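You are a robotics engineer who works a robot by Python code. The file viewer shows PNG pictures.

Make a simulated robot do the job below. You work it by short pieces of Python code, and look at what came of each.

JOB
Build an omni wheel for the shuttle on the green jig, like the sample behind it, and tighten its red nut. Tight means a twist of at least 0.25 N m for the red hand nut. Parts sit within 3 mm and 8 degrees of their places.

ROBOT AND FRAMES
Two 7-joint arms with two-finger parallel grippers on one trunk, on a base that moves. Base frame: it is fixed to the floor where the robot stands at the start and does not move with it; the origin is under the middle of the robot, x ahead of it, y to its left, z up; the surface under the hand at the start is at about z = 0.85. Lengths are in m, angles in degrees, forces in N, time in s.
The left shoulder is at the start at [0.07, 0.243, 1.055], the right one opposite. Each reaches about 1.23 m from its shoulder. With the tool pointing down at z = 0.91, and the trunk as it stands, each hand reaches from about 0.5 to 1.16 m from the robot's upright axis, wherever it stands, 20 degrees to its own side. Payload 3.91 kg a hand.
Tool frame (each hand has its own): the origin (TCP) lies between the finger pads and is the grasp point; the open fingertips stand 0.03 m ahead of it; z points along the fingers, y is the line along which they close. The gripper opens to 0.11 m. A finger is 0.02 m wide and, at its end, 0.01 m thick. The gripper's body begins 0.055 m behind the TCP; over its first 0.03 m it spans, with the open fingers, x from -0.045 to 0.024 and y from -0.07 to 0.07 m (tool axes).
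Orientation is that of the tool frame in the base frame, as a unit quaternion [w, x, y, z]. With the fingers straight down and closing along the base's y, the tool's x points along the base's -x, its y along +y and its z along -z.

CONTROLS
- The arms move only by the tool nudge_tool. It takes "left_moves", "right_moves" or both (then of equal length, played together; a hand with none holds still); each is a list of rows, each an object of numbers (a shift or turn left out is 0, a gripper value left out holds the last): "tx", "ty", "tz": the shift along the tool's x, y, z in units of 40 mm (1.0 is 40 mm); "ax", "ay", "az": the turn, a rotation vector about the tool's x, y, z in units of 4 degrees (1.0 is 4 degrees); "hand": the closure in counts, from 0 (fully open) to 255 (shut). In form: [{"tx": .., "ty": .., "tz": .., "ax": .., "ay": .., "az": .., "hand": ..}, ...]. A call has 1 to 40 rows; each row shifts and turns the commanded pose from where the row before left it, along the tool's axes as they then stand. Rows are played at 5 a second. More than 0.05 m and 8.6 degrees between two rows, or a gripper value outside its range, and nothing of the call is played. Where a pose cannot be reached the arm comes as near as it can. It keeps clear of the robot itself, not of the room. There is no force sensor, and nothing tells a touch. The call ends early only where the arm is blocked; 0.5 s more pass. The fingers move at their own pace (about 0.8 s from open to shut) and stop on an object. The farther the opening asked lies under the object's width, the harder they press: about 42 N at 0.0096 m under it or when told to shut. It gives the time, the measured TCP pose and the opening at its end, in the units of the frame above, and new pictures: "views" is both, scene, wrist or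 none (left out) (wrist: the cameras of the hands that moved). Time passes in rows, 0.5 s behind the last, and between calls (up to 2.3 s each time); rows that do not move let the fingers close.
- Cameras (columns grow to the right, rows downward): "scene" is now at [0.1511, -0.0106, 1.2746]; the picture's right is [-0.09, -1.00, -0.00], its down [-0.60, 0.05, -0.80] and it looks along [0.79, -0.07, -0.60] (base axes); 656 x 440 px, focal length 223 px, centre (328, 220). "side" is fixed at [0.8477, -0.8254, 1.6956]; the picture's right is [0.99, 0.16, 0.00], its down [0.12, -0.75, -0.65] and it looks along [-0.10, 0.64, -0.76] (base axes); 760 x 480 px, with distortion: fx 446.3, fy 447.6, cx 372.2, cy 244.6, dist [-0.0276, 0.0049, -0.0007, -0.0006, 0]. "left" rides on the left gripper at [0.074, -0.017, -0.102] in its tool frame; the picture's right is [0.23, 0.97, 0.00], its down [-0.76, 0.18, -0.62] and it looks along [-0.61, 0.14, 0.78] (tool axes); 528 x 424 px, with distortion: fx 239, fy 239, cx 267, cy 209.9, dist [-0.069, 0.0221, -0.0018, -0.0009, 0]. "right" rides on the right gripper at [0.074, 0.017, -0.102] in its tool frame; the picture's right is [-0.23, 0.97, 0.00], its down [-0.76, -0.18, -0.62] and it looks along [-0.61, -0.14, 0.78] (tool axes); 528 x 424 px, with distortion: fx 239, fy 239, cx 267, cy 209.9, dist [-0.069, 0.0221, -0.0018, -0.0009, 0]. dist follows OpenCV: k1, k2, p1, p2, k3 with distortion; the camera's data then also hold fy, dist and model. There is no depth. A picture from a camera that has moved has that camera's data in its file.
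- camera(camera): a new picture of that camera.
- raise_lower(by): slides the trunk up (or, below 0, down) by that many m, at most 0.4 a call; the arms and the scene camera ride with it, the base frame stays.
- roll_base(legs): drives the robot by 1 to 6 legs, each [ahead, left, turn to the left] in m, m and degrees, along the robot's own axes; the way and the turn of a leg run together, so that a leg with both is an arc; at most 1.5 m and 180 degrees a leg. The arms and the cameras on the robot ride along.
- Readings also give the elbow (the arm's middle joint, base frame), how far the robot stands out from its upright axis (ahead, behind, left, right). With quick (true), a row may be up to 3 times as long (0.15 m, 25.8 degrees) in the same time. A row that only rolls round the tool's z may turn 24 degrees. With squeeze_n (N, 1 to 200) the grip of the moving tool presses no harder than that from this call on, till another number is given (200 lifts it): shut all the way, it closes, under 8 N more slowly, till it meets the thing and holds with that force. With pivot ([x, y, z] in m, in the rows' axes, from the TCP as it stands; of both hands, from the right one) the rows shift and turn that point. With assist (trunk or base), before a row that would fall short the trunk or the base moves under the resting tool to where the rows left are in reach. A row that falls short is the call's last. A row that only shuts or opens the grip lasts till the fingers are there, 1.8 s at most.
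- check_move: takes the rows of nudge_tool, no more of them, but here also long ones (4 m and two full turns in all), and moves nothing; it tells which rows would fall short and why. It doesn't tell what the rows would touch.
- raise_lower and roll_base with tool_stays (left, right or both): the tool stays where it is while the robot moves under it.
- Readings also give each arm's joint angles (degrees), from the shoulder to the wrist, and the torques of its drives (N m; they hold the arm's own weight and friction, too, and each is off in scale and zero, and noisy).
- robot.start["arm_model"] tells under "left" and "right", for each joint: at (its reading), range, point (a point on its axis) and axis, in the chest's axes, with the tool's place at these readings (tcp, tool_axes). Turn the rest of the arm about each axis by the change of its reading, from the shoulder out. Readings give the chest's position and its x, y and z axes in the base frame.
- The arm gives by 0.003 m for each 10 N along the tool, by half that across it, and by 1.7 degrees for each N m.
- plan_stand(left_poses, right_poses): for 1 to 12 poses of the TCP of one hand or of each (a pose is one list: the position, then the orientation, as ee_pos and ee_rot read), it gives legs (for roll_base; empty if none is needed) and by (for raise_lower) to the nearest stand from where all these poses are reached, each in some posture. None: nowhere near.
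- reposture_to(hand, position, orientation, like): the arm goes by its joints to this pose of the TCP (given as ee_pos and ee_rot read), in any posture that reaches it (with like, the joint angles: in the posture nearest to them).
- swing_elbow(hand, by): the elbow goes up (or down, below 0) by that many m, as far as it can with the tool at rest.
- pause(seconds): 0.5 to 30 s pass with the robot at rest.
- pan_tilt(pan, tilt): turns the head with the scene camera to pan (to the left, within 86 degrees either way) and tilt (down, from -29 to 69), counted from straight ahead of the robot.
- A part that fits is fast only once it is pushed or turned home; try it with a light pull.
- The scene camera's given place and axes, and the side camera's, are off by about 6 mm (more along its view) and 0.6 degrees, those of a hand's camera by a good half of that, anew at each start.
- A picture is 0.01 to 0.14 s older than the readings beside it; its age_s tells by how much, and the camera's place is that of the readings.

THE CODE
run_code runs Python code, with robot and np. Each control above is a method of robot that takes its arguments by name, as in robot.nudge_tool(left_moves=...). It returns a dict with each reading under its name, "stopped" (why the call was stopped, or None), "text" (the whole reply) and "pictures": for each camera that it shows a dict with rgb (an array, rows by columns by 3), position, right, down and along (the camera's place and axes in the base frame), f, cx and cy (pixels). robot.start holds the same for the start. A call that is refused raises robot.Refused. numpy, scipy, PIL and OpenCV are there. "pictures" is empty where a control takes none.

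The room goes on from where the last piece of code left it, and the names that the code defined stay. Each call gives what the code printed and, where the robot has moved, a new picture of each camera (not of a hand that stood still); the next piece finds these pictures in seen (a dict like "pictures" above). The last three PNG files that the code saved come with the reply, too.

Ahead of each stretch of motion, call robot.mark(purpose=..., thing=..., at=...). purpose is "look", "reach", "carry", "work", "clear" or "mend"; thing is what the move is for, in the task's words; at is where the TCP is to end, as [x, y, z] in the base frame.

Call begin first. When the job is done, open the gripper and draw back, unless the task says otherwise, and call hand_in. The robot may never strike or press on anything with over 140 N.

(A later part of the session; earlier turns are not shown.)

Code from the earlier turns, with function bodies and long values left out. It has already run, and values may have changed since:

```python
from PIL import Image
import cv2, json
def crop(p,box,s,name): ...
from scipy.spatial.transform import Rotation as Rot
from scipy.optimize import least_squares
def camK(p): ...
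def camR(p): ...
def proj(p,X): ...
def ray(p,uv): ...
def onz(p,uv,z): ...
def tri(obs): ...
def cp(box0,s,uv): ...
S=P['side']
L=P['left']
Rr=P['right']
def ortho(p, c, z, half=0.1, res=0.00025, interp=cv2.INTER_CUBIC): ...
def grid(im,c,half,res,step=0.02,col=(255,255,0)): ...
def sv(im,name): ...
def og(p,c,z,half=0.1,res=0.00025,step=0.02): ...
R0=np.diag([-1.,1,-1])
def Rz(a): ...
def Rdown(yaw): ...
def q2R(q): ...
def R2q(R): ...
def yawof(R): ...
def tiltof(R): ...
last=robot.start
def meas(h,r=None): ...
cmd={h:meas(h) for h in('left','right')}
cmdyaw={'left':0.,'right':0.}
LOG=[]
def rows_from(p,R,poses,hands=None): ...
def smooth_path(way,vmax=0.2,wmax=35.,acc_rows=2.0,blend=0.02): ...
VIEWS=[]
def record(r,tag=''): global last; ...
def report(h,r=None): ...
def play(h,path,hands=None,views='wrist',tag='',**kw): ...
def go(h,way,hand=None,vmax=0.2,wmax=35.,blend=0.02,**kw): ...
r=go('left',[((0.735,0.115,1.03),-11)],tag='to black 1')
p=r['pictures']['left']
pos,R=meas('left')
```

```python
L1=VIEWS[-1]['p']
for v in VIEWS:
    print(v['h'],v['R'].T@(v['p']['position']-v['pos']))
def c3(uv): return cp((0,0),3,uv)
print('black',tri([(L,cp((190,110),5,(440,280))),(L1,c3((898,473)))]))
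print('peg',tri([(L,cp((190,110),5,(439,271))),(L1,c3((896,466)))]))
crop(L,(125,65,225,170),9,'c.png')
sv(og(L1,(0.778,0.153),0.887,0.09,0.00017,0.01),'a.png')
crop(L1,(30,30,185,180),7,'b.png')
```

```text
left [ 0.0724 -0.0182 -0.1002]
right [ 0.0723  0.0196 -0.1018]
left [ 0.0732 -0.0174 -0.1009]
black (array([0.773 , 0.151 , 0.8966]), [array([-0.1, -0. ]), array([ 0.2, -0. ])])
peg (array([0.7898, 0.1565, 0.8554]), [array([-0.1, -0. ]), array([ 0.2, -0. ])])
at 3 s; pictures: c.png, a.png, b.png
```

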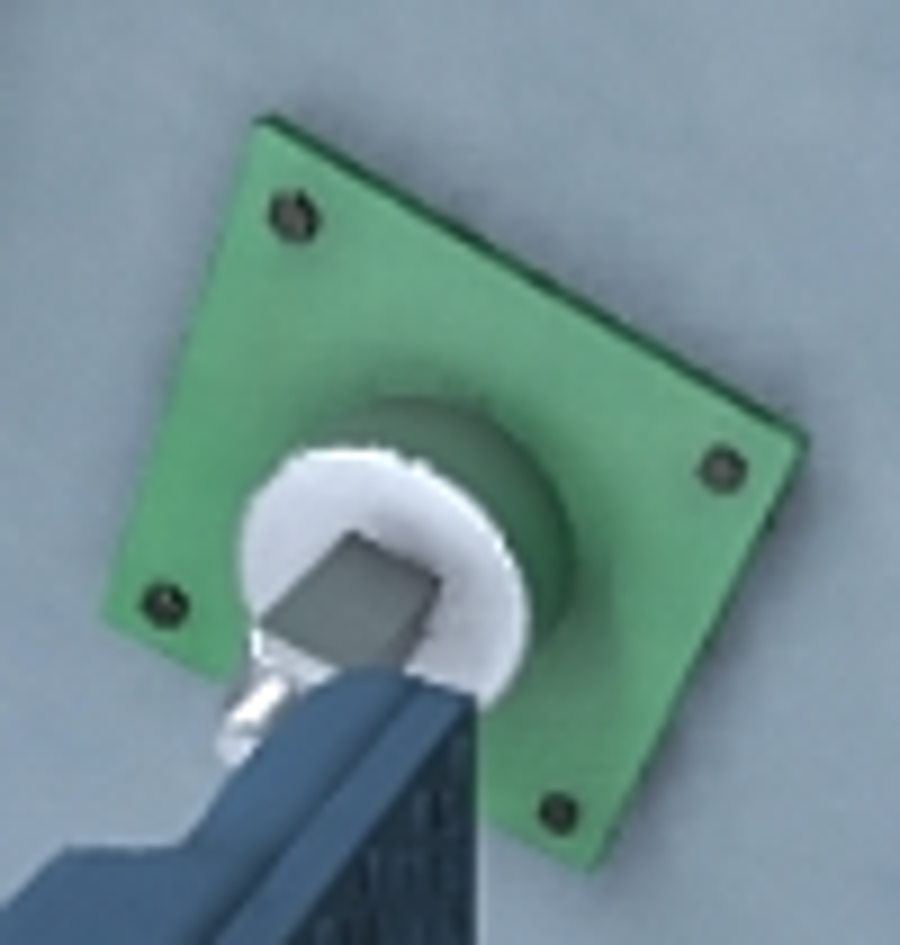

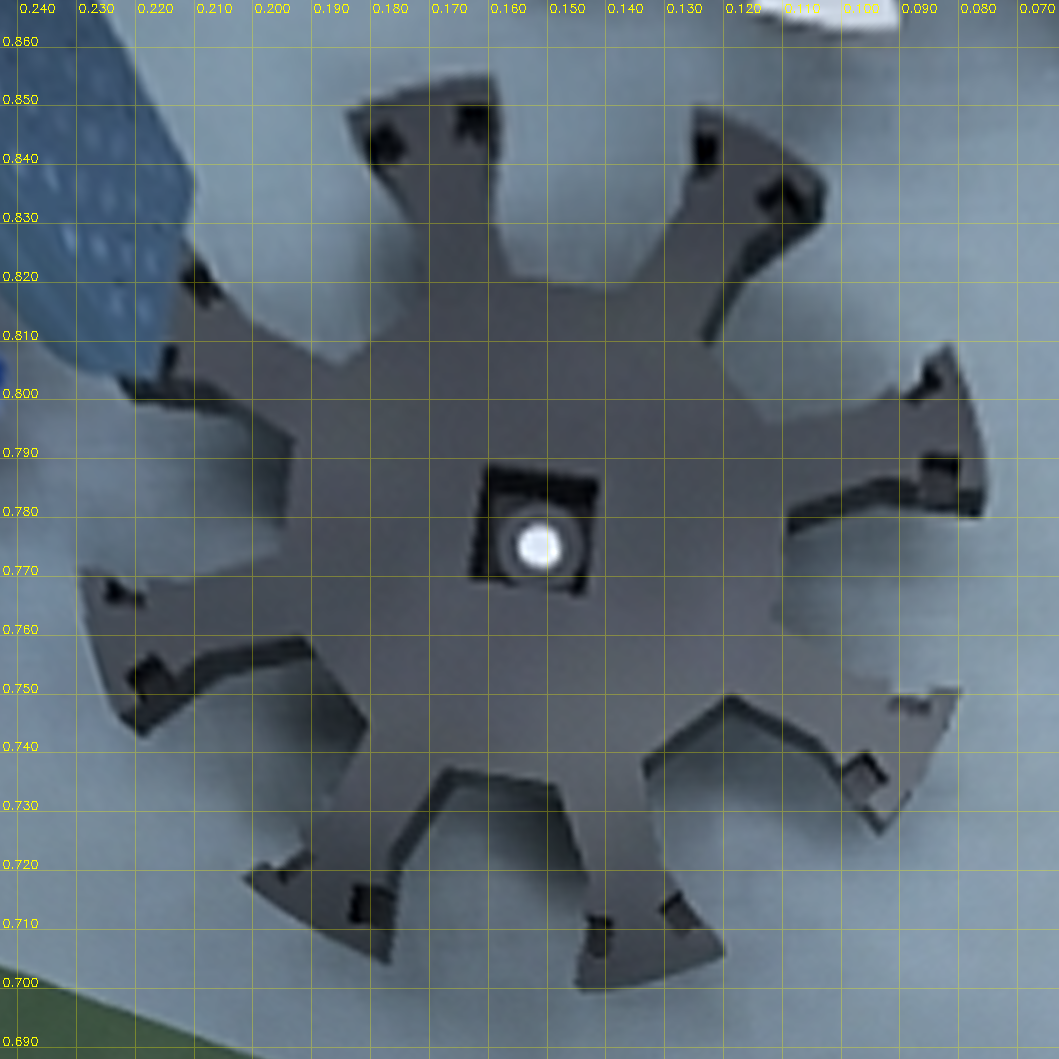

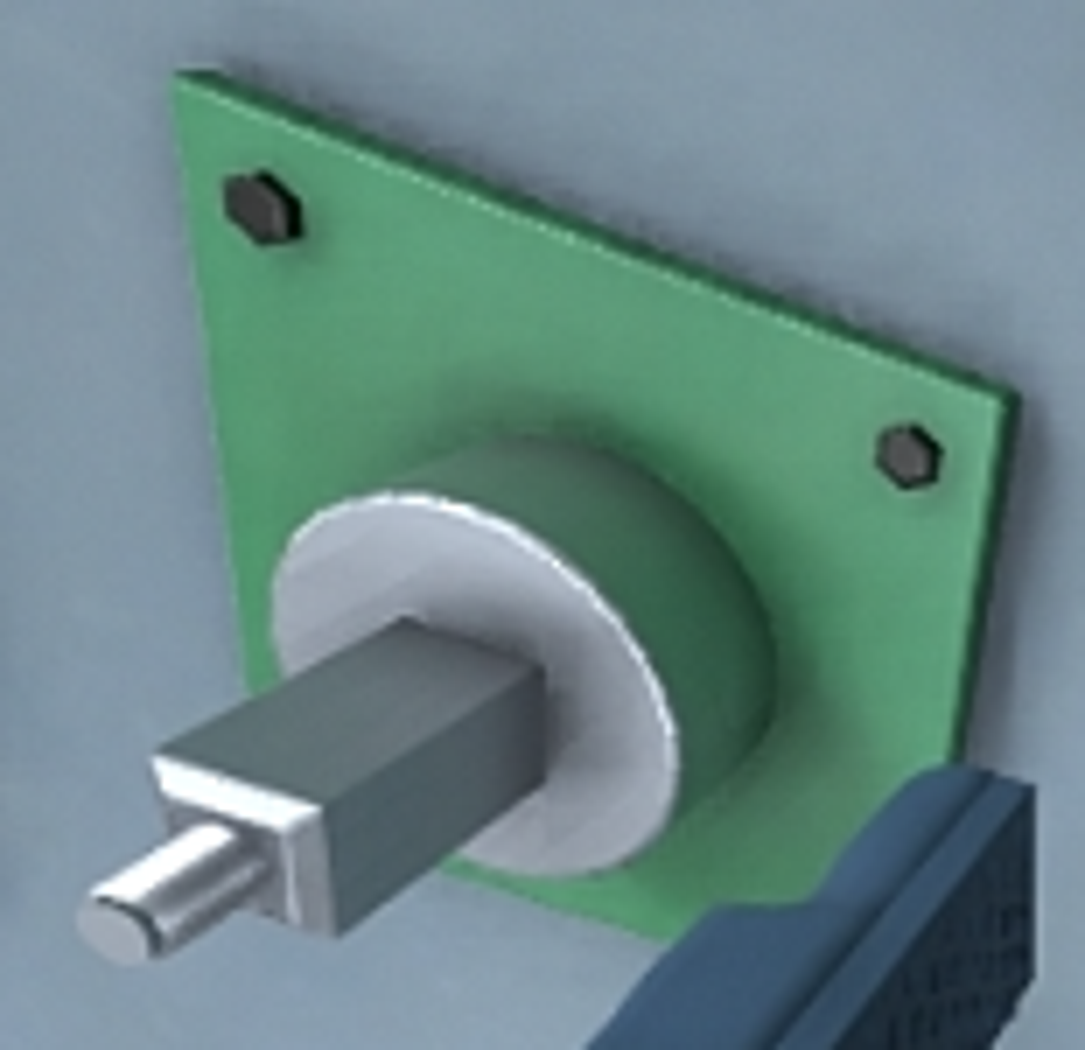

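```python
from scipy.ndimage import map_coordinates, gaussian_filter
# camera mount corrections (in camera axes): rotation vector (rad), shift (m)
CAL={'left':np.zeros(6),'right':np.zeros(6)}
def cam_of(v,cal=None):
    p=v['p']; c=CAL[v['h']] if cal is None else cal
    Rc=camR(p); Rn=Rot.from_rotvec(c[:3]).as_matrix().T@Rc
    q=dict(p); q['right'],q['down'],q['along']=Rn; q['position']=p['position']+Rc.T@c[3:]
    return q
def seg(a,b,n=None,m=0.15,step=0.002):
    a,b=np.array(a,float),np.array(b,float); Ls=np.linalg.norm(b-a)
    n=n or max(2,int(round(Ls/step)))
    t=np.linspace(m,1-m,n)[:,None]
    return a+(b-a)*t, np.tile((b-a)/Ls,(n,1))
def arc(r,a0,a1,z,n):
    a=np.radians(np.linspace(a0,a1,n))
    return np.c_[r*np.cos(a),r*np.sin(a),np.full(n,z)],np.c_[-np.sin(a),np.cos(a),np.zeros(n)]
PL=dict(a=0.042,b=0.009,c=0.058,d=0.017,R=0.078,s=0.0098,rs=0.0675,ws=0.003,ds=0.0055)
def plate_edges(g,off=0.,z=0.,hole=True,slots=True,holeoff=0.):
    # CCW outline, material on the left of the tangent; pockets at off+45k
    Pn,T=[],[]
    a,b,c,d,R=g['a'],g['b'],g['c'],g['d'],g['R']; e=np.sqrt(R*R-d*d); al=np.degrees(np.arcsin(d/R))
    parts=[seg((c,-d,z),(a,-b,z),7),seg((a,-b,z),(a,b,z),7),seg((a,b,z),(c,d,z),7),arc(R,al+2,45-al-2,z,10)]
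    if slots:
        r0,r1=g['rs']-g['ws'],g['rs']+g['ws']
        parts+=[seg((e,-d,z),(r1,-d,z),2,0.35),seg((r0,-d,z),(c,-d,z),2,0.3),seg((c,d,z),(r0,d,z),2,0.3),seg((r1,d,z),(e,d,z),2,0.35)]
    else:
        parts+=[seg((e,-d,z),(c,-d,z),7),seg((c,d,z),(e,d,z),7)]
    for k in range(8):
        M=Rz(off+45*k)
        for p_,t_ in parts: Pn.append(p_@M.T); T.append(t_@M.T)
    if hole:
        s=g['s']
        for k in range(4):
            M=Rz(holeoff+90*k); p_,t_=seg((s,s,z),(s,-s,z),8); Pn.append(p_@M.T); T.append(t_@M.T)
    return np.vstack(Pn),np.vstack(T)
def place(E,pose):
    M=Rz(pose[3]) if len(pose)==4 else Rot.from_rotvec(np.radians([pose[4],pose[5],0])).as_matrix()@Rz(pose[3])
    return E[0]@M.T+np.array(pose[:3]),E[1]@M.T
def prep(p,sig=0.5):
    im=p['rgb'].astype(np.float32)
    return np.stack([gaussian_filter(im[...,i],sig) for i in range(3)],-1)
def find_edges(p,X,T,rng=3.0,thr=4.,mask=None,im=None,near=0.0):
    im=prep(p) if im is None else im
    uv=proj(p,X); t=proj(p,X+T*1e-4)-uv; t/=np.linalg.norm(t,axis=1,keepdims=True)+1e-12
    n=np.c_[-t[:,1],t[:,0]]
    s=np.arange(-rng-0.5,rng+0.51,0.125)
    prof=0
    for o in(-0.7,0,0.7):
        Q=uv[:,None,:]+n[:,None,:]*s[None,:,None]+t[:,None,:]*o
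        prof=prof+np.stack([map_coordinates(im[...,i],[Q[...,1],Q[...,0]],order=3,mode='nearest') for i in range(3)],-1)/3
    g=np.linalg.norm(prof[:,8:]-prof[:,:-8],axis=2)/np.sqrt(3); sc=s[4:-4]
    ismax=np.zeros_like(g,bool); ismax[:,1:-1]=(g[:,1:-1]>=g[:,:-2])&(g[:,1:-1]>g[:,2:])
    score=np.where(ismax&(g>thr),np.sqrt(g)*np.exp(-near*sc[None,:]**2),0)
    j=score.argmax(1); i=np.arange(len(j)); ok=score[i,j]>0
    jj=np.clip(j,1,len(sc)-2); den=g[i,jj-1]-2*g[i,jj]+g[i,jj+1]
    dlt=np.where(np.abs(den)>1e-9,0.5*(g[i,jj-1]-g[i,jj+1])/np.where(np.abs(den)>1e-9,den,1),0)
    off=sc[jj]+np.clip(dlt,-1,1)*0.125
    H,W=im.shape[:2]
    ok&=(uv[:,0]>3)&(uv[:,0]<W-4)&(uv[:,1]>3)&(uv[:,1]<H-4)
    if mask is not None:
        ok&=~mask[np.clip(uv[:,1].round().astype(int),0,H-1),np.clip(uv[:,0].round().astype(int),0,W-1)]
    return uv+n*off[:,None],n,ok
def gripmask(v,pad=3):
    p=v['p']; w=v['w']/2; m=np.zeros(p['rgb'].shape[:2],np.uint8)
    def hull(B):
        uv=proj(p,np.array(B)@v['R'].T+v['pos']); cv2.fillConvexPoly(m,cv2.convexHull(uv.round().astype(np.int32)),1)
    for sg in(-1,1):
        hull([(x,sg*(w+y),z) for x in(-0.011,0.011) for y,z in((-0.001,0.031),(0.011,0.031),(-0.001,-0.055),(0.016,-0.055),(0.016,-0.01))])
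    poly=np.array([(0,215),(70,205),(90,215),(430,268),(528,300),(528,424),(0,424)])
    if v['h']=='right': poly=np.array([(0,300),(98,275),(445,222),(470,215),(528,215),(528,424),(0,424)])
    cv2.fillPoly(m,[poly.astype(np.int32)],1)
    return cv2.dilate(m,np.ones((2*pad+1,2*pad+1),np.uint8))>0
def overlay(p,Xs,box=None,s=4,extra=None,name=None):
    H,W=p['rgb'].shape[:2]
    if box is None:
        uv=np.vstack([proj(p,X) for X in Xs]); box=(int(max(0,uv[:,0].min()-12)),int(max(0,uv[:,1].min()-12)),int(min(W,uv[:,0].max()+12)),int(min(H,uv[:,1].max()+12)))
    if s is None: s=max(1,int(1000/max(box[2]-box[0],box[3]-box[1])))
    im=Image.fromarray(p['rgb']).crop(box); im=np.array(im.resize((im.width*s,im.height*s),Image.BICUBIC))
    cols=[(255,255,0),(255,0,255),(0,255,255),(0,255,0),(255,0,0)]
    for k,X in enumerate(Xs):
        for u in proj(p,X):
            if abs(u).max()<5000: cv2.circle(im,(int(round(((u[0]-box[0]+0.5)*s-0.5)*8)),int(round(((u[1]-box[1]+0.5)*s-0.5)*8))),10,cols[k%5],-1,cv2.LINE_AA,3)
    if name: sv(im,name)
    return im
def fit(items,x0,prior=None,rngs=(4,3,2,1.5,1.2),verbose=True,fs=0.3,scale=None):
    """items: list of (view, model(x)->(X,T), camfn(x)->cam or None, visfn(cam,X,T)->bool or None)"""
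    x=np.array(x0,float)
    for it in items:
        v=it[0]
        if 'im' not in v: v['im']=prep(v['p']); v['mask']=gripmask(v) if v['h'] in('left','right') else None
    for rg in rngs:
        obs=[]
        for v,mod,cf,vf in items:
            c=cf(x) if cf else cam_of(v); X,T=mod(x)
            e,n,ok=find_edges(c,X,T,rg,mask=v['mask'],im=v['im'],near=0.5/rg**2)
            if vf: ok&=vf(c,X,T)
            obs.append((e[ok],n[ok],ok))
        def res(x,split=False):
            out=[]
            for (v,mod,cf,vf),(e,n,ok) in zip(items,obs):
                c=cf(x) if cf else cam_of(v)
                out.append(((proj(c,mod(x)[0][ok])-e)*n).sum(1) if ok.any() else np.zeros(0))
            if split: return out
            rr=np.concatenate(out); f=fs*max(1,rg/1.5)
            rr=np.sign(rr)*f*np.sqrt(np.log1p((rr/f)**2))
            return np.r_[rr,prior(x)] if prior else rr
        so=least_squares(res,x,x_scale='jac',method='trf',max_nfev=30,diff_step=None); x=so.x
    rs=res(x,True)
    if verbose: print('fit n',[len(a) for a in rs],'med|r|',[round(float(np.median(np.abs(a))),2) if len(a) else None for a in rs])
    J=so.jac; fit.sd=np.sqrt(np.diag(np.linalg.pinv(J.T@J)))*0.3
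    return x
vL0,vL1=VIEWS[0],VIEWS[2]
keys=['a','b','c','d','R','s']
def mod(x):
    g=dict(PL); g.update(zip(keys,x[4:])); return place(plate_edges(g),x[:4])
x=fit([(vL1,mod,None,None)],[0.7775,0.152,0.887,-7.5]+[PL[k] for k in keys],prior=lambda x:[(x[2]-0.887)*1e4],rngs=(2,1.5,1.2)); print(x)
x=fit([(vL0,mod,None,None),(vL1,mod,None,None)],x,rngs=(1.5,1.2,1)); print(x,fit.sd)
overlay(L1,[mod(x)[0]],s=6,name='a.png'); overlay(L,[mod(x)[0]],s=8,name='b.png')
m=vL1['mask']; im=L1['rgb'].copy(); im[m]=im[m]//2+np.array([100,0,0],np.uint8); sv(im,'c.png')
```

```text
fit n [310] med|r| [0.09]
[ 0.7779  0.1521  0.887  -7.8449  0.0423  0.0096  0.0576  0.017   0.0777  0.0099]
fit n [328, 306] med|r| [0.18, 0.12]
[ 0.7829  0.154   0.8767 -7.8219  0.0441  0.0099  0.0601  0.0178  0.0809  0.0104] [0.0004 0.0001 0.0007 0.0304 0.0001 0.0001 0.0003 0.0001 0.0002 0.0001]
at 3 s; pictures: a.png, b.png, c.png
```

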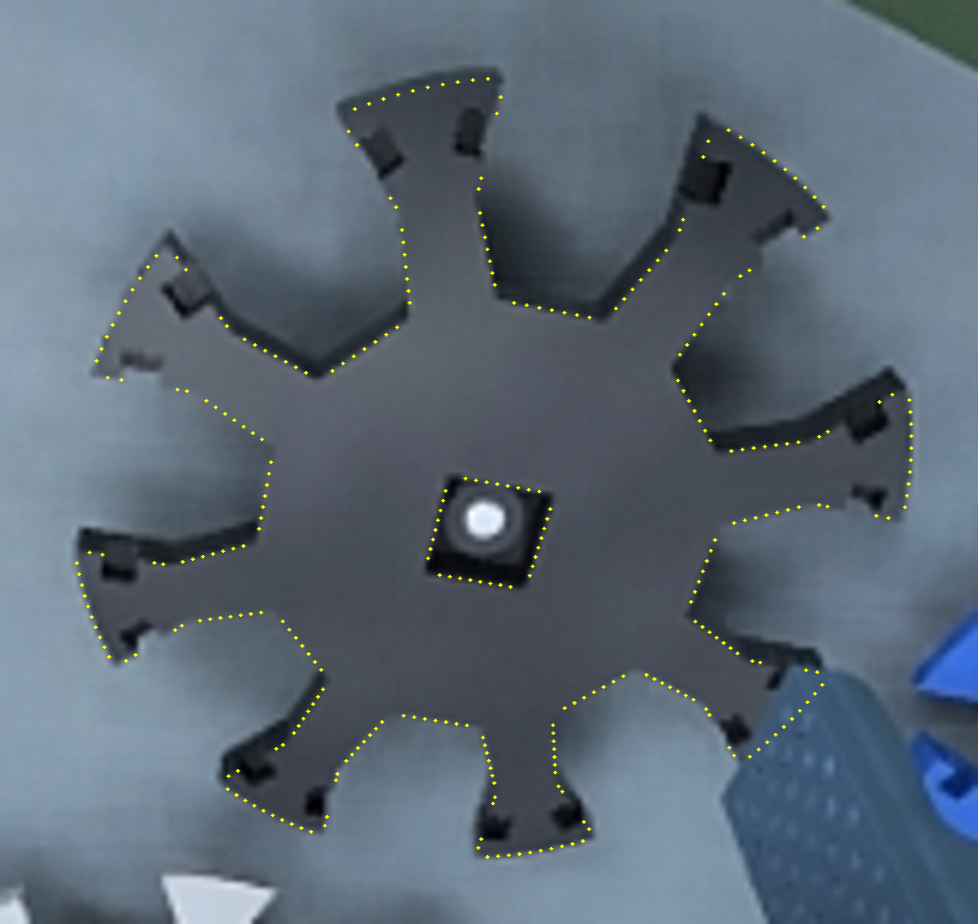

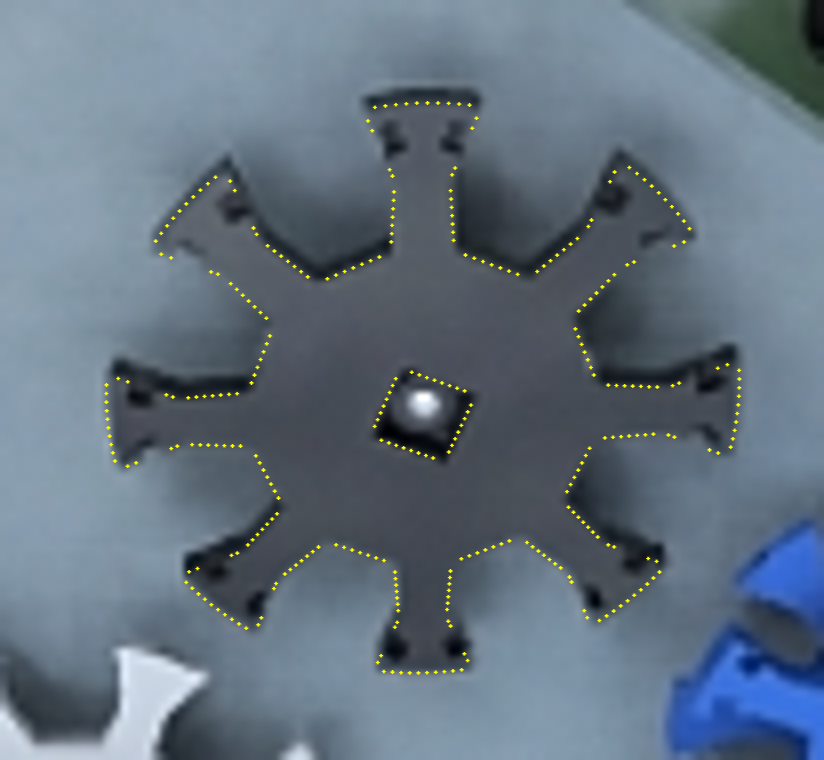

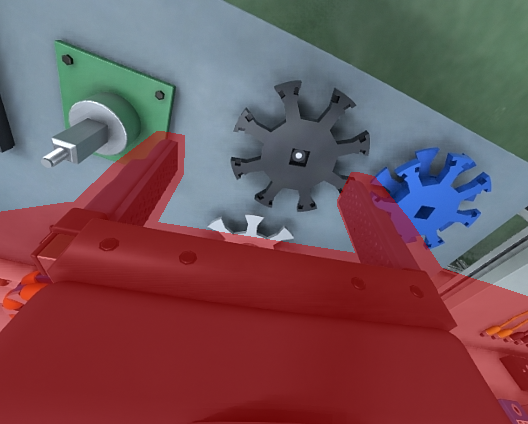

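```python
xb=x.copy()
r=go('left',[((0.782,0.1535,0.938),-8.1)],tag='to black 2')
vL2=VIEWS[-1]; v=vL2; print(v['R'].T@(v['p']['position']-v['pos']))
def fingerpts(v):
    w=v['w']/2; out=[]
    for sg in(-1,1):
        for a,b in(((-0.01,sg*w,0.03),(0.01,sg*w,0.03)),((-0.01,sg*w,0.03),(-0.01,sg*w,-0.03)),((0.01,sg*w,0.03),(0.01,sg*w,-0.03)),((0.01,sg*w,0.03),(0.01,sg*(w+0.01),0.03))):
            out.append(seg(a,b,m=0)[0])
    return np.vstack(out)@v['R'].T+v['pos']
overlay(v['p'],[mod(xb)[0],fingerpts(v)],box=(70,40,460,290),s=4,name='a.png')
```

```text
left t 4.4 stop None pos [0.7815 0.1553 0.9389] yaw -8.15 tilt [ 0.11 -0.01] err mm [-0.5  1.8  0.9] w 0.1099
   q [98.0, 41.6, -91.7, 102.2, -83.9, 91.9, -127.5] tau [43.34, -2.03, 24.51, 0.26, 0.76, 0.56, -0.05]
[ 0.0737 -0.0166 -0.1007]
at 4 s; pictures: scene, left, side, a.png
```

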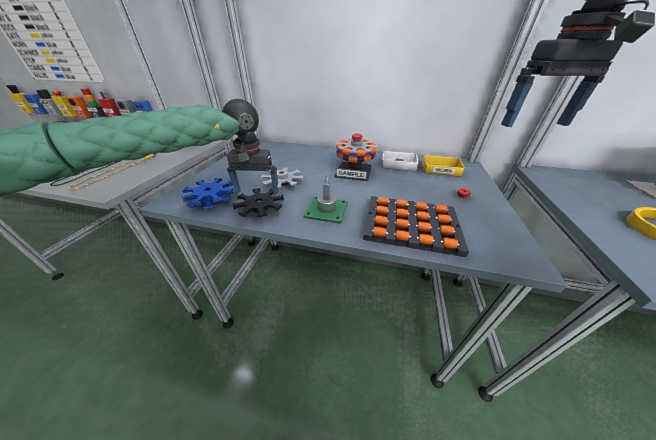

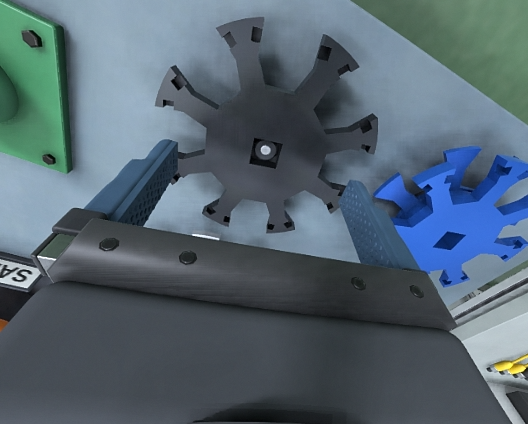

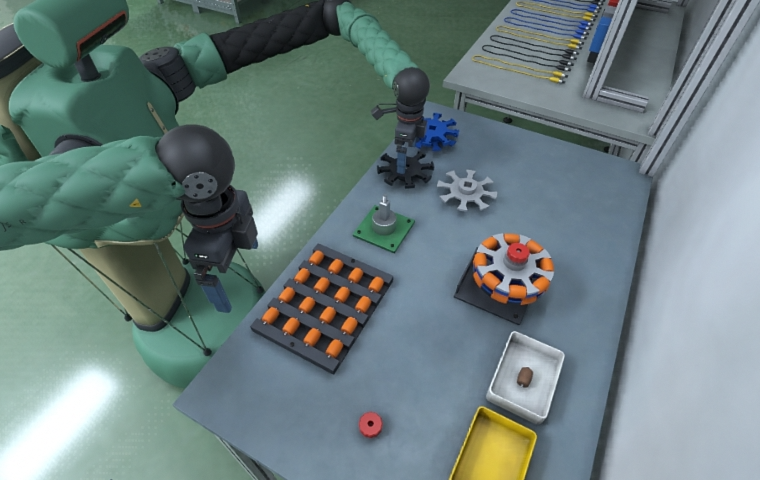

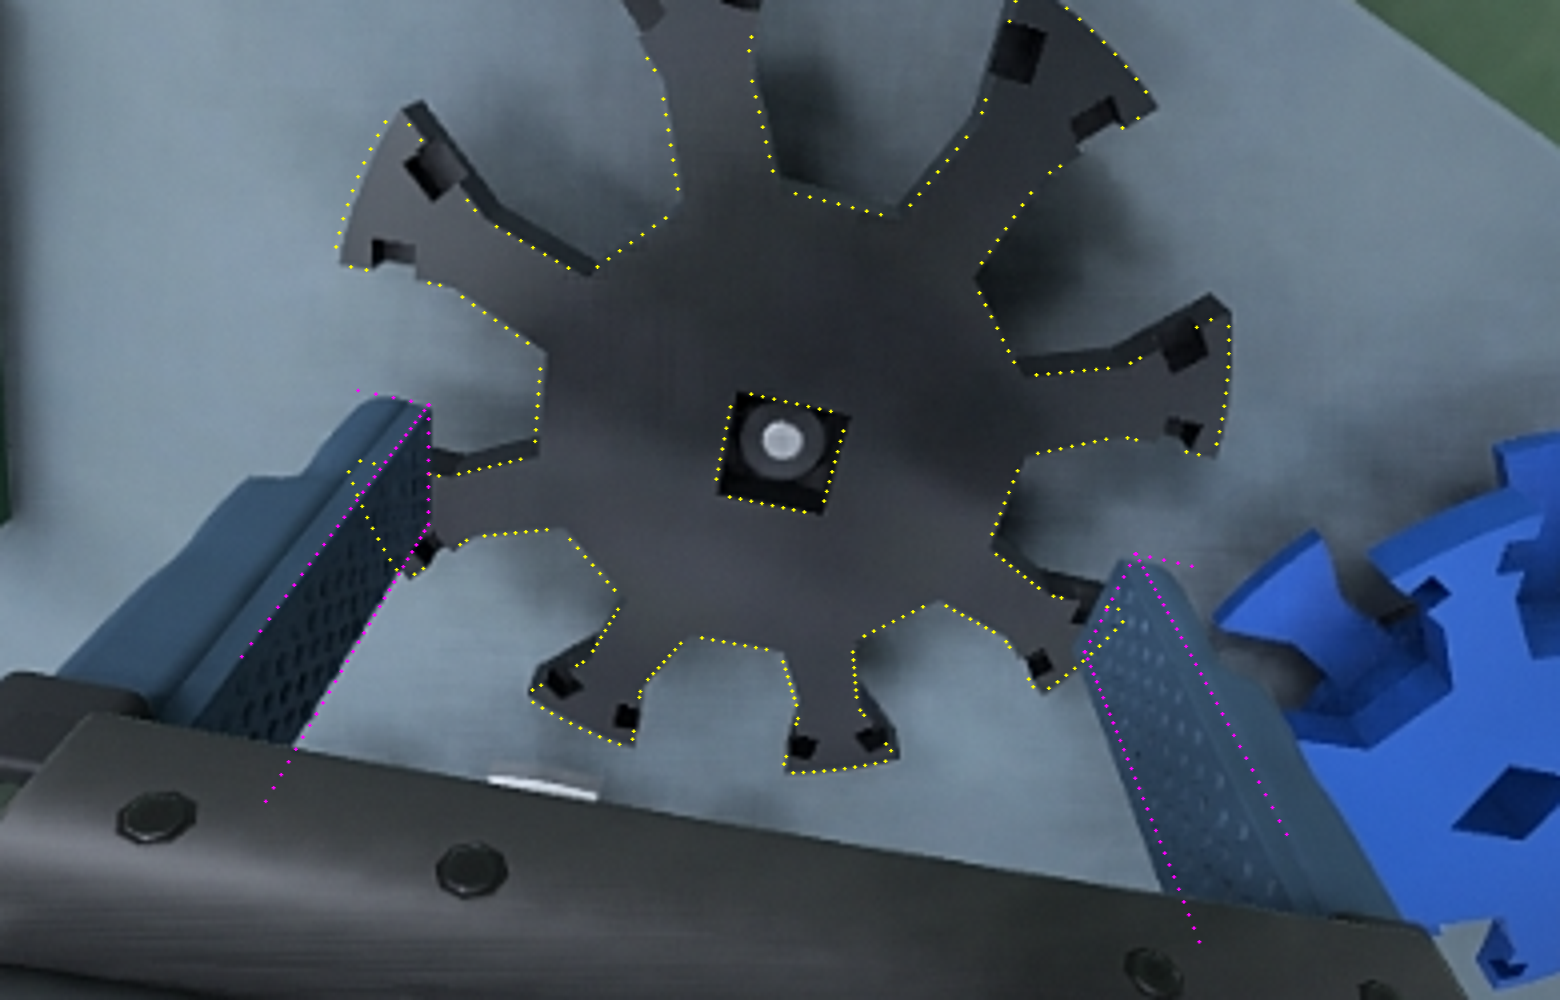

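```python
b0=lambda uv: cp((125,65),9,uv); b1=lambda uv: cp((30,30),7,uv)
for k,(a,b) in dict(scrFR=((293,215),(252,204)),scrFL=((721,469),(905,456)),cFR=((252,126),(176,80)),cFL=((800,447),(1003,405)),
   shFR=((355,530),(407,617)),shFL=((443,578),(545,671)),shtFR=((255,625),(152,755)),stud=((238,742),(114,933))).items():
    print(k,*tri([(L,b0(a)),(L1,b1(b))]))
print(onz(L,[b0((100,612)),b0((590,872))],0.857))
crop(vL2['p'],(90,125,200,235),9,'a.png'); crop(vL2['p'],(320,165,430,275),9,'b.png')
```

```text
scrFR [ 0.6916 -0.0894  0.8589] [array([-0.1,  0.1]), array([ 0.1, -0.3])]
scrFL [ 0.7238 -0.0027  0.8576] [array([-0.1,  0.1]), array([ 0.1, -0.2])]
cFR [ 0.6784 -0.0996  0.8506] [array([ 0.1, -0.2]), array([-0.1,  0.4])]
cFL [0.717  0.0125 0.8534] [array([-0.1,  0.1]), array([ 0.1, -0.1])]
shFR [ 0.7394 -0.0672  0.8914] [array([-0.,  0.]), array([ 0. , -0.1])]
shFL [ 0.7472 -0.0507  0.8891] [array([-0.1,  0.3]), array([ 0. , -0.6])]
shtFR [ 0.7395 -0.0677  0.9429] [array([-0. ,  0.1]), array([-0. , -0.3])]
stud [ 0.7521 -0.0634  0.9641] [array([-0. ,  0.2]), array([-0.1, -0.4])]
[[ 0.7846 -0.1356  0.857 ]
 [ 0.8253 -0.026   0.857 ]]
at 4 s; pictures: a.png, b.png
```

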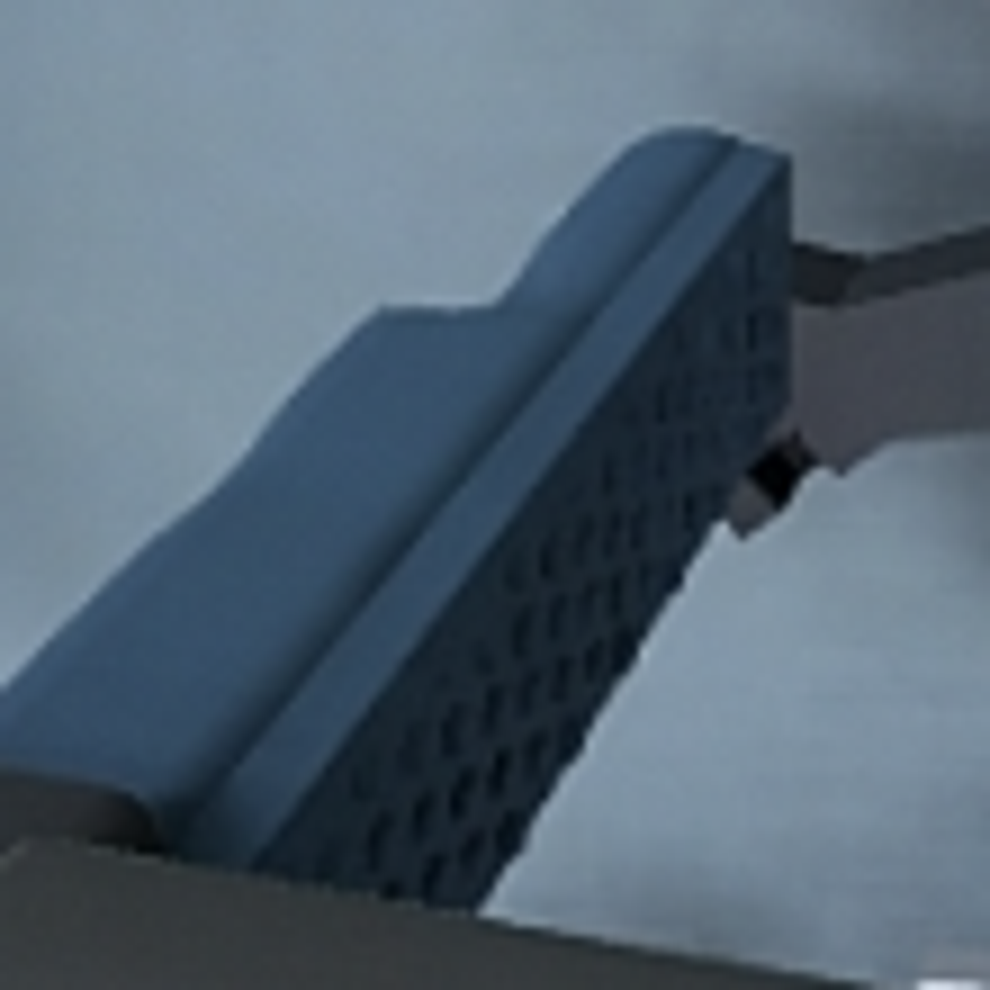

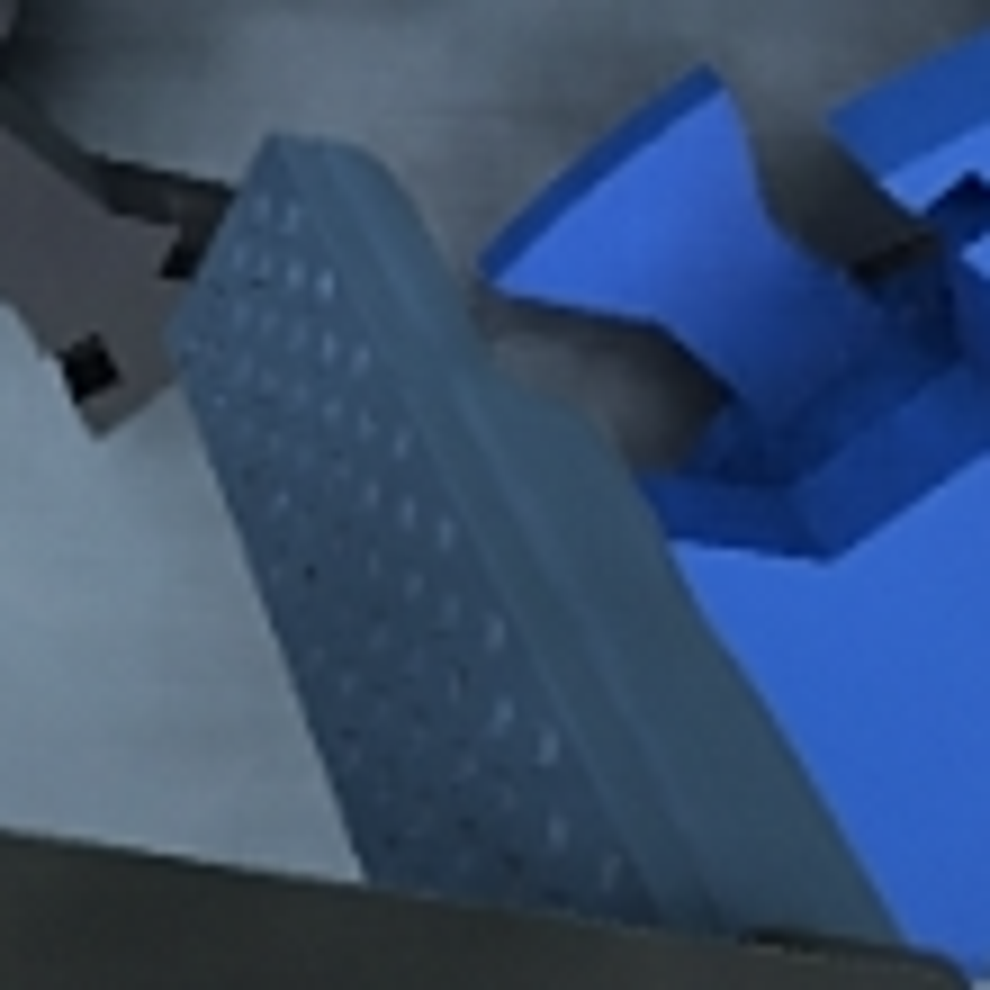

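```python
def finger_edges(w,fw=0.01):
    Pn,T=[],[]
    for sg in(-1,1):
        for a,b in(((-fw,sg*w/2,0.03),(fw,sg*w/2,0.03)),((-fw,sg*w/2,0.029),(-fw,sg*w/2,-0.02)),((fw,sg*w/2,0.029),(fw,sg*w/2,-0.035))):
            p_,t_=seg(a,b,m=0.08,step=0.0015); Pn.append(p_); T.append(t_)
    return np.vstack(Pn),np.vstack(T)
MOUNT0={}
for h,sg in(('left',-1),('right',1)):
    vs=[v for v in VIEWS if v['h']==h]
    Rm=Rot.from_matrix(np.array([camR(v['p'])@v['R'] for v in vs])).mean().as_matrix()
    MOUNT0[h]=(Rm,np.array([0.074,sg*0.017,-0.102]))
    print(h,[np.round(np.degrees(Rot.from_matrix(camR(v['p'])@v['R']@Rm.T).as_rotvec()),3) for v in vs])
def toolcam(v,cal):
    # camera in the tool frame
    Rm,tm=MOUNT0[v['h']]; q=dict(v['p'])
    q['right'],q['down'],q['along']=Rot.from_rotvec(cal[:3]).as_matrix().T@Rm; q['position']=tm+Rm.T@cal[3:]
    return q
JG=dict(hb=0.0595,zb=0.853,rc=0.0275,zc=0.890,hs=0.009,zs=0.943,ch=0.003,zt=0.947,rst=0.004,zst=0.964)
def jig_edges(g,campos,pose,parts='bcst'):
    # returns visible edges in world coordinates; pose=(x,y,yaw)
    M=Rz(pose[2]); o=np.array([pose[0],pose[1],0]); cl=M.T@(campos-o)
    E=[]
    for k in range(4):
        Mk=Rz(90*k)
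        def add(e): E.append((e[0]@Mk.T,e[1]@Mk.T))
        hb,hs=g['hb'],g['hs']
        if 'b' in parts: add(seg((hb,-hb,g['zb']),(hb,hb,g['zb']),24,0.05))
        if 's' in parts:
            add(seg((hs,hs,g['zc']+0.003),(hs,hs,g['zs']-0.002),14,0.03))
            add(seg((hs,-hs,g['zs']),(hs,hs,g['zs']),6))
            add(seg((hs,-hs,g['zc']),(hs,hs,g['zc']),6))
    if 'c' in parts: E.append(arc(g['rc'],0,354,g['zc'],60))
    if 't' in parts: E.append(arc(g['rst'],0,345,g['zst'],24))
    X=np.vstack([e[0] for e in E]); T=np.vstack([e[1] for e in E])
    return X@M.T+o,T@M.T
def jig_vis(g,pose):
    def vf(c,X,T):
        M=Rz(pose[2]); o=np.array([pose[0],pose[1],0])
        Xl=(X-o)@M; cl=(c['position']-o)@M
        d=cl-Xl; d/=np.linalg.norm(d,axis=1,keepdims=True)
        s=np.arange(0.0015,0.16,0.0007)
        Q=Xl[:,None,:]+d[:,None,:]*s[None,:,None]
        rr=np.hypot(Q[...,0],Q[...,1]); mx=np.abs(Q[...,:2]).max(-1); z=Q[...,2]; e=0.0002
        hit=((rr<g['rc']-e)&(z<g['zc']-e))|((mx<g['hs']-e)&(z<g['zs']+np.minimum(0.004,(g['hs']-e-mx)*1.3)))|((rr<g['rst']-e)&(z<g['zst']-e))
        return ~hit.any(1)
    return vf
jk=['hb','zb','rc','zc','hs','zs','rst','zst']
def jg(x): g=dict(JG); g.update(zip(jk,x[3:])); return g
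xj=np.r_[0.752,-0.0622,-19.5,[JG[k] for k in jk]]
jm=lambda x: jig_edges(jg(x),None or np.zeros(3),x[:3])
xj=fit([(v,jm,None,jig_vis(JG,xj[:3])) for v in(vL0,vL1,vL2)],xj,rngs=(3,2,1.5,1.2)); print(xj,fit.sd)
ims=[]
for v,n in((vL0,'a.png'),(vL1,'b.png')):
    X,T=jm(xj); ok=jig_vis(jg(xj),xj[:3])(v['p'],X,T); overlay(v['p'],[X[ok]],s=None,name=n)
# finger-only mount fit
for v in(vL0,vL1,vL2):
    vf_=dict(v); vf_['mask']=None; vf_['im']=prep(v['p'])
    c=fit([(vf_,lambda x:finger_edges(v['w']),lambda x:toolcam(v,x),None)],np.zeros(6),prior=lambda x:0.3*x/np.array([0.006]*3+[0.0035]*3)); print(np.degrees(c[:3]),c[3:]*1e3,fit.sd)
overlay(toolcam(v,c),[finger_edges(v['w'])[0]],box=(90,120,430,280),s=4,name='c.png');
```

```text
left [array([-0.068, -0.022,  0.167]), array([ 0.035,  0.022, -0.075]), array([ 0.033, -0.001, -0.092])]
right [array([-0.,  0., -0.])]
fit n [129, 197, 34] med|r| [0.14, 0.17, 0.15]
[  0.7526  -0.0634 -19.7275   0.0591   0.8517   0.0292   0.8882   0.0098   0.9412   0.0047   0.9634] [0.0001 0.0001 0.0571 0.     0.0001 0.0001 0.0002 0.     0.0002 0.0001 0.0001]
fit n [176] med|r| [0.12]
[-0.0526 -0.0145 -0.5385] [ 1.7171  0.0532 -2.7272] [0.0015 0.0017 0.0011 0.0003 0.0002 0.0001]
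fit n [151] med|r| [0.1]
[-0.0532 -0.0204 -0.3223] [ 1.5196  0.4124 -2.4995] [0.0018 0.0018 0.001  0.0003 0.0002 0.0001]
fit n [139] med|r| [0.11]
[ 0.0852  0.0252 -0.3155] [ 1.3904  0.6749 -2.4609] [0.0021 0.0023 0.001  0.0004 0.0003 0.0001]
at 4 s; pictures: a.png, b.png, c.png
```

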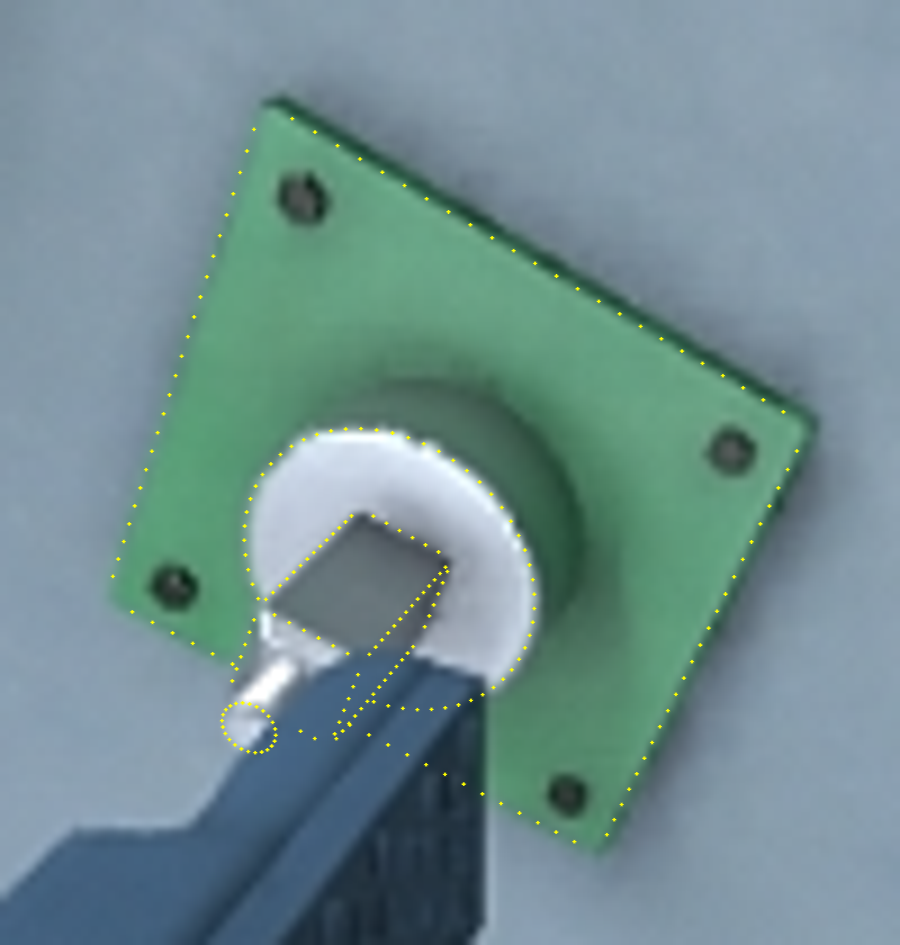

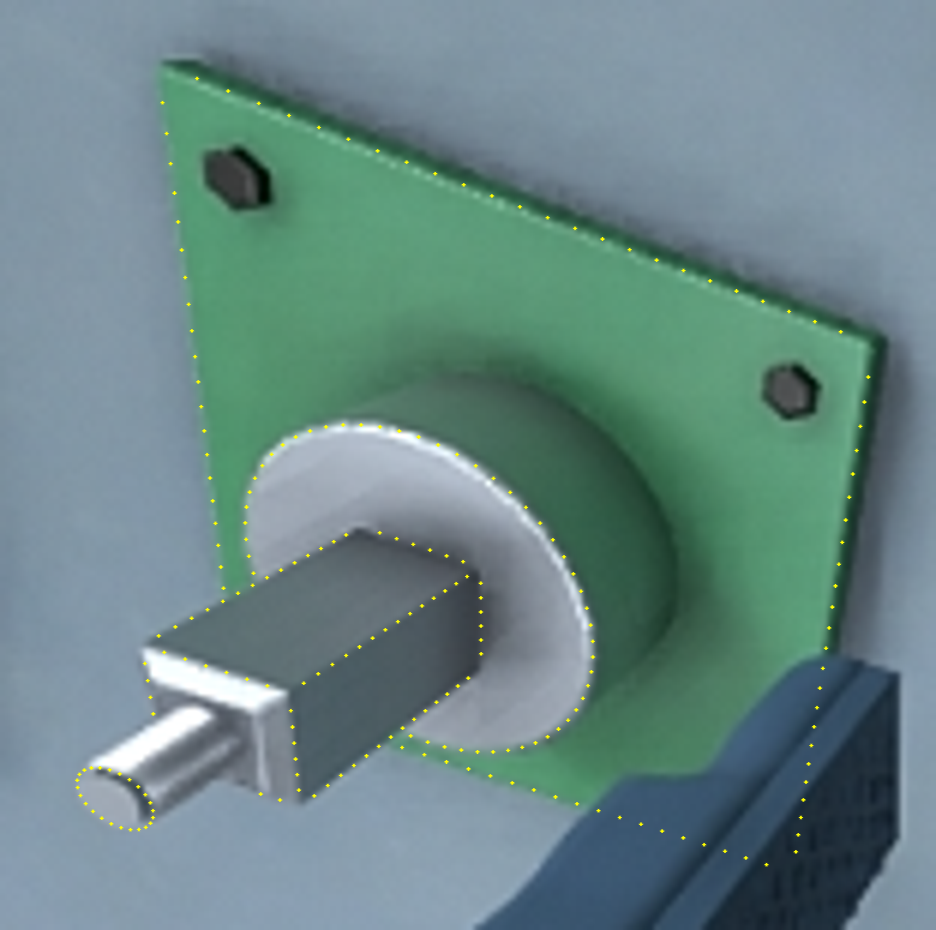

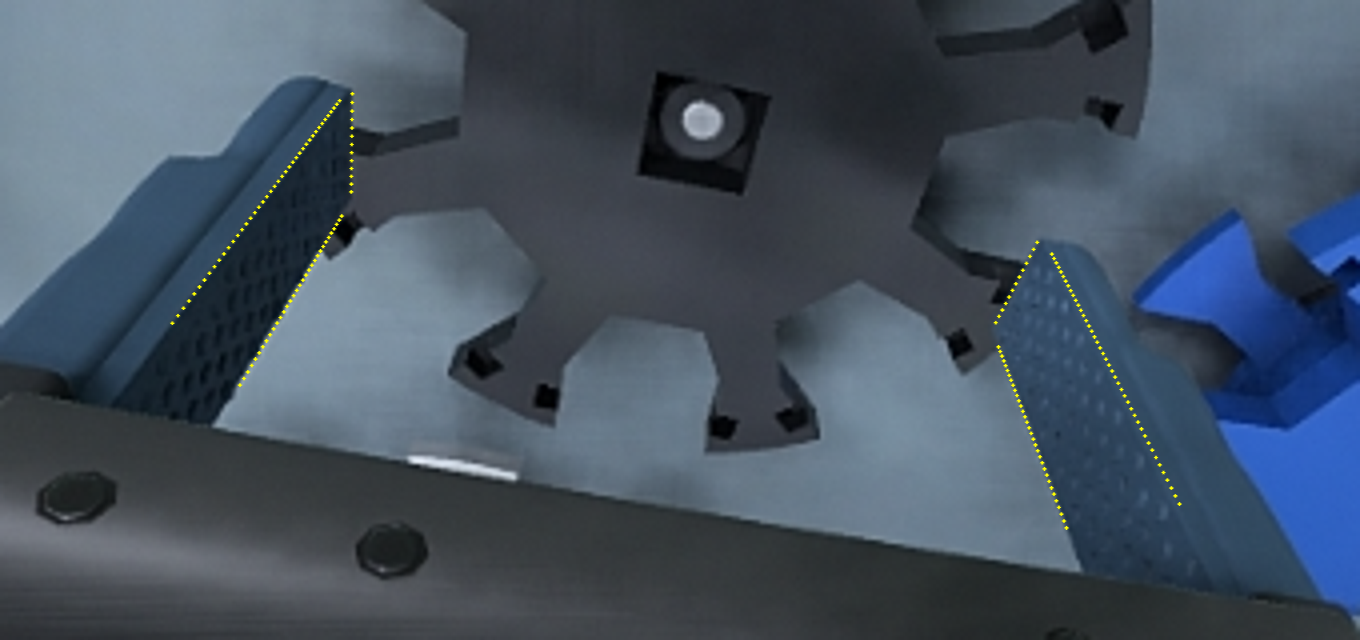

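```python
def wcam(v,cal,d=np.zeros(6),src='mix'):
    """world camera from given camera pose (src cam), TCP reading (src tcp) or the mean; d = small world pose change of the tool"""
    Rm,tm=MOUNT0[v['h']]
    Rc=camR(v['p']).T@Rm; pc=v['p']['position']-Rc@tm
    if src=='cam': R,pos=Rc,pc
    elif src=='tcp': R,pos=v['R'],v['pos']
    else: R=Rot.from_matrix([Rc,v['R']]).mean().as_matrix(); pos=(pc+v['pos'])/2
    R=Rot.from_rotvec(d[:3]).as_matrix()@R; pos=pos+d[3:]
    t=toolcam(v,cal); q=dict(t)
    q['right'],q['down'],q['along']=camR(t)@R.T; q['position']=pos+R@t['position']
    return q
def nomask(v):
    if 'nm' not in v: v['nm']=dict(h=v['h'],p=v['p'],w=v['w'],mask=None,im=prep(v['p']))
    return v['nm']
vs=[vL0,vL1,vL2]
for src in('cam','tcp'):
    x0=np.r_[np.radians([0,0,-0.35]),0.0015,0.0004,-0.0025,xb,xj,np.zeros(18)]
    x0[6:9]+=[-0.001,0.001,0.002]; x0[16:18]+=[-0.001,0.001]
    items=[]
    for i,v in enumerate(vs):
        cf=lambda x,i=i,v=v: wcam(v,x[:6],x[27+6*i:33+6*i],src)
        items+=[(v,lambda x:mod(x[6:16]),cf,None),(v,lambda x:jm(x[16:27]),cf,jig_vis(jg(xj),xj[:3])),(nomask(v),lambda x,v=v:finger_edges(v['w']),lambda x,v=v:toolcam(v,x[:6]),None)]
    pr=lambda x: 0.6*np.r_[x[:6]/np.array([0.006]*3+[0.0035]*3),x[27:]/np.tile([0.002]*3+[0.0007]*3,3)]
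    xa=fit(items,x0,prior=pr,rngs=(3,2,1.5,1.2))
    print(src,'cal',np.degrees(xa[:3]),xa[3:6]*1e3,'\n plate',xa[6:16],'\n jig',xa[16:27])
    for i in range(3): d=xa[27+6*i:33+6*i]; print('  d',np.round(np.degrees(d[:3]),2),np.round(d[3:]*1e3,2))
```

```text
fit n [334, 137, 176, 309, 208, 160, 291, 39, 163] med|r| [0.12, 0.18, 0.15, 0.08, 0.14, 0.22, 0.08, 0.22, 0.21]
cam cal [-0.0181 -0.0218 -0.5392] [ 1.7575  0.1726 -2.7269] 
 plate [ 0.7814  0.1553  0.8783 -7.3157  0.0441  0.01    0.0602  0.0178  0.0811  0.0104] 
 jig [  0.7534  -0.0634 -19.2107   0.0596   0.8535   0.0295   0.8898   0.0099   0.9428   0.0047   0.9652]
  d [ 0.08 -0.   -0.03] [-0.05 -0.    0.11]
  d [-0.04  0.    0.04] [ 0.18  0.51 -0.12]
  d [ 0.02  0.09 -0.  ] [-0.13 -0.5   0.01]
fit n [333, 138, 177, 309, 196, 160, 289, 39, 162] med|r| [0.12, 0.19, 0.16, 0.08, 0.14, 0.24, 0.08, 0.21, 0.23]
tcp cal [-0.0517 -0.1206 -0.499 ] [ 2.0217  0.1069 -2.7369] 
 plate [ 0.7811  0.1556  0.879  -7.3974  0.0442  0.01    0.0603  0.0179  0.0813  0.0104] 
 jig [  0.7526  -0.0636 -19.3209   0.0598   0.8543   0.0296   0.8906   0.0099   0.9437   0.0041   0.9633]
  d [-0.04  0.01  0.07] [ 0.02 -0.43 -0.06]
  d [-0.01 -0.03 -0.04] [0.21 0.29 0.12]
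  d [ 0.09  0.1  -0.06] [-0.23  0.15 -0.06]
at 4 s; pictures: none, as the robot has not moved
```

```python
src='mix'
xa=fit(items,xa,prior=pr,rngs=(1.5,1.2))
print(src,'cal',np.degrees(xa[:3]),xa[3:6]*1e3,'\n plate',xa[6:16],'\n jig',xa[16:27])
CAL['left']=xa[:6].copy(); xb=xa[6:16].copy(); xj=xa[16:27].copy(); PL.update(zip(keys,xb[4:])); JG=jg(xj)
for i,v in enumerate(vs): v['d']=xa[27+6*i:33+6*i].copy()
def cam_of(v,cal=None):
    if v['h'] not in MOUNT0: return v['p']
    return wcam(v,CAL[v['h']] if cal is None else cal,v.get('d',np.zeros(6)))
c2=cam_of(vL2)
def facing(c,X,T):
    n=np.c_[T[:,1],-T[:,0]]; d=c['position'][:2]-X[:,:2]
    return (n*d).sum(1)/np.abs(c['position'][2]-X[:,2])>0.15
xt=fit([(v,lambda x:place(plate_edges(PL,z=-x[0],hole=False),xb[:4]),None,facing) for v in(vL1,vL2)],[0.008],rngs=(1.5,1,1)); print('thick',xt)
def slot_edges(g,off=0,z=0):
    E=[]; d=g['d']; r0,r1=g['rs']-g['ws'],g['rs']+g['ws']; d2=d+g['ds']
    for k in range(8):
        M=Rz(off+45*k)
        for a,b in(((r0,d),(r0,d2)),((r0,d2),(r1,d2)),((r1,d2),(r1,d)),((r1,-d),(r1,-d2)),((r1,-d2),(r0,-d2)),((r0,-d2),(r0,-d))):
            p_,t_=seg(a+(z,),b+(z,),3,0.3); E.append((p_@M.T,t_@M.T))
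    return np.vstack([e[0] for e in E]),np.vstack([e[1] for e in E])
sm=lambda x:place(slot_edges(dict(PL,rs=x[0],ws=x[1],ds=x[2])),xb[:4])
xs=fit([(v,sm,None,None) for v in(vL1,vL2)],[0.070,0.003,0.006],rngs=(2,1.5,1,1)); print('slot',xs)
PL.update(rs=xs[0],ws=xs[1],ds=xs[2])
X,T=place(plate_edges(PL,z=-xt[0],hole=False),xb[:4])
overlay(c2,[place(plate_edges(PL),xb[:4])[0],X[facing(c2,X,T)],sm(xs)[0]],box=(145,5,385,170),s=6,name='a.png')
crop(vL2['p'],(205,8,370,90),9,'b.png')
crop(seen['scene'],(220,175,300,225),14,'c.png')
```

```text
fit n [334, 137, 177, 309, 197, 159, 287, 38, 162] med|r| [0.12, 0.16, 0.17, 0.07, 0.12, 0.21, 0.08, 0.16, 0.21]
mix cal [-0.086  -0.0929 -0.5189] [ 1.9405  0.0319 -2.7312] 
 plate [ 0.7819  0.1556  0.8778 -7.3658  0.0443  0.01    0.0605  0.0179  0.0815  0.0104] 
 jig [  0.7525  -0.0628 -19.2666   0.0593   0.8556   0.0294   0.8918   0.0099   0.9445   0.0041   0.964 ]
fit n [91, 68] med|r| [0.09, 0.08]
thick [0.0102]
fit n [129, 117] med|r| [0.12, 0.1]
slot [0.0705 0.0035 0.0055]
at 4 s; pictures: a.png, b.png, c.png
```

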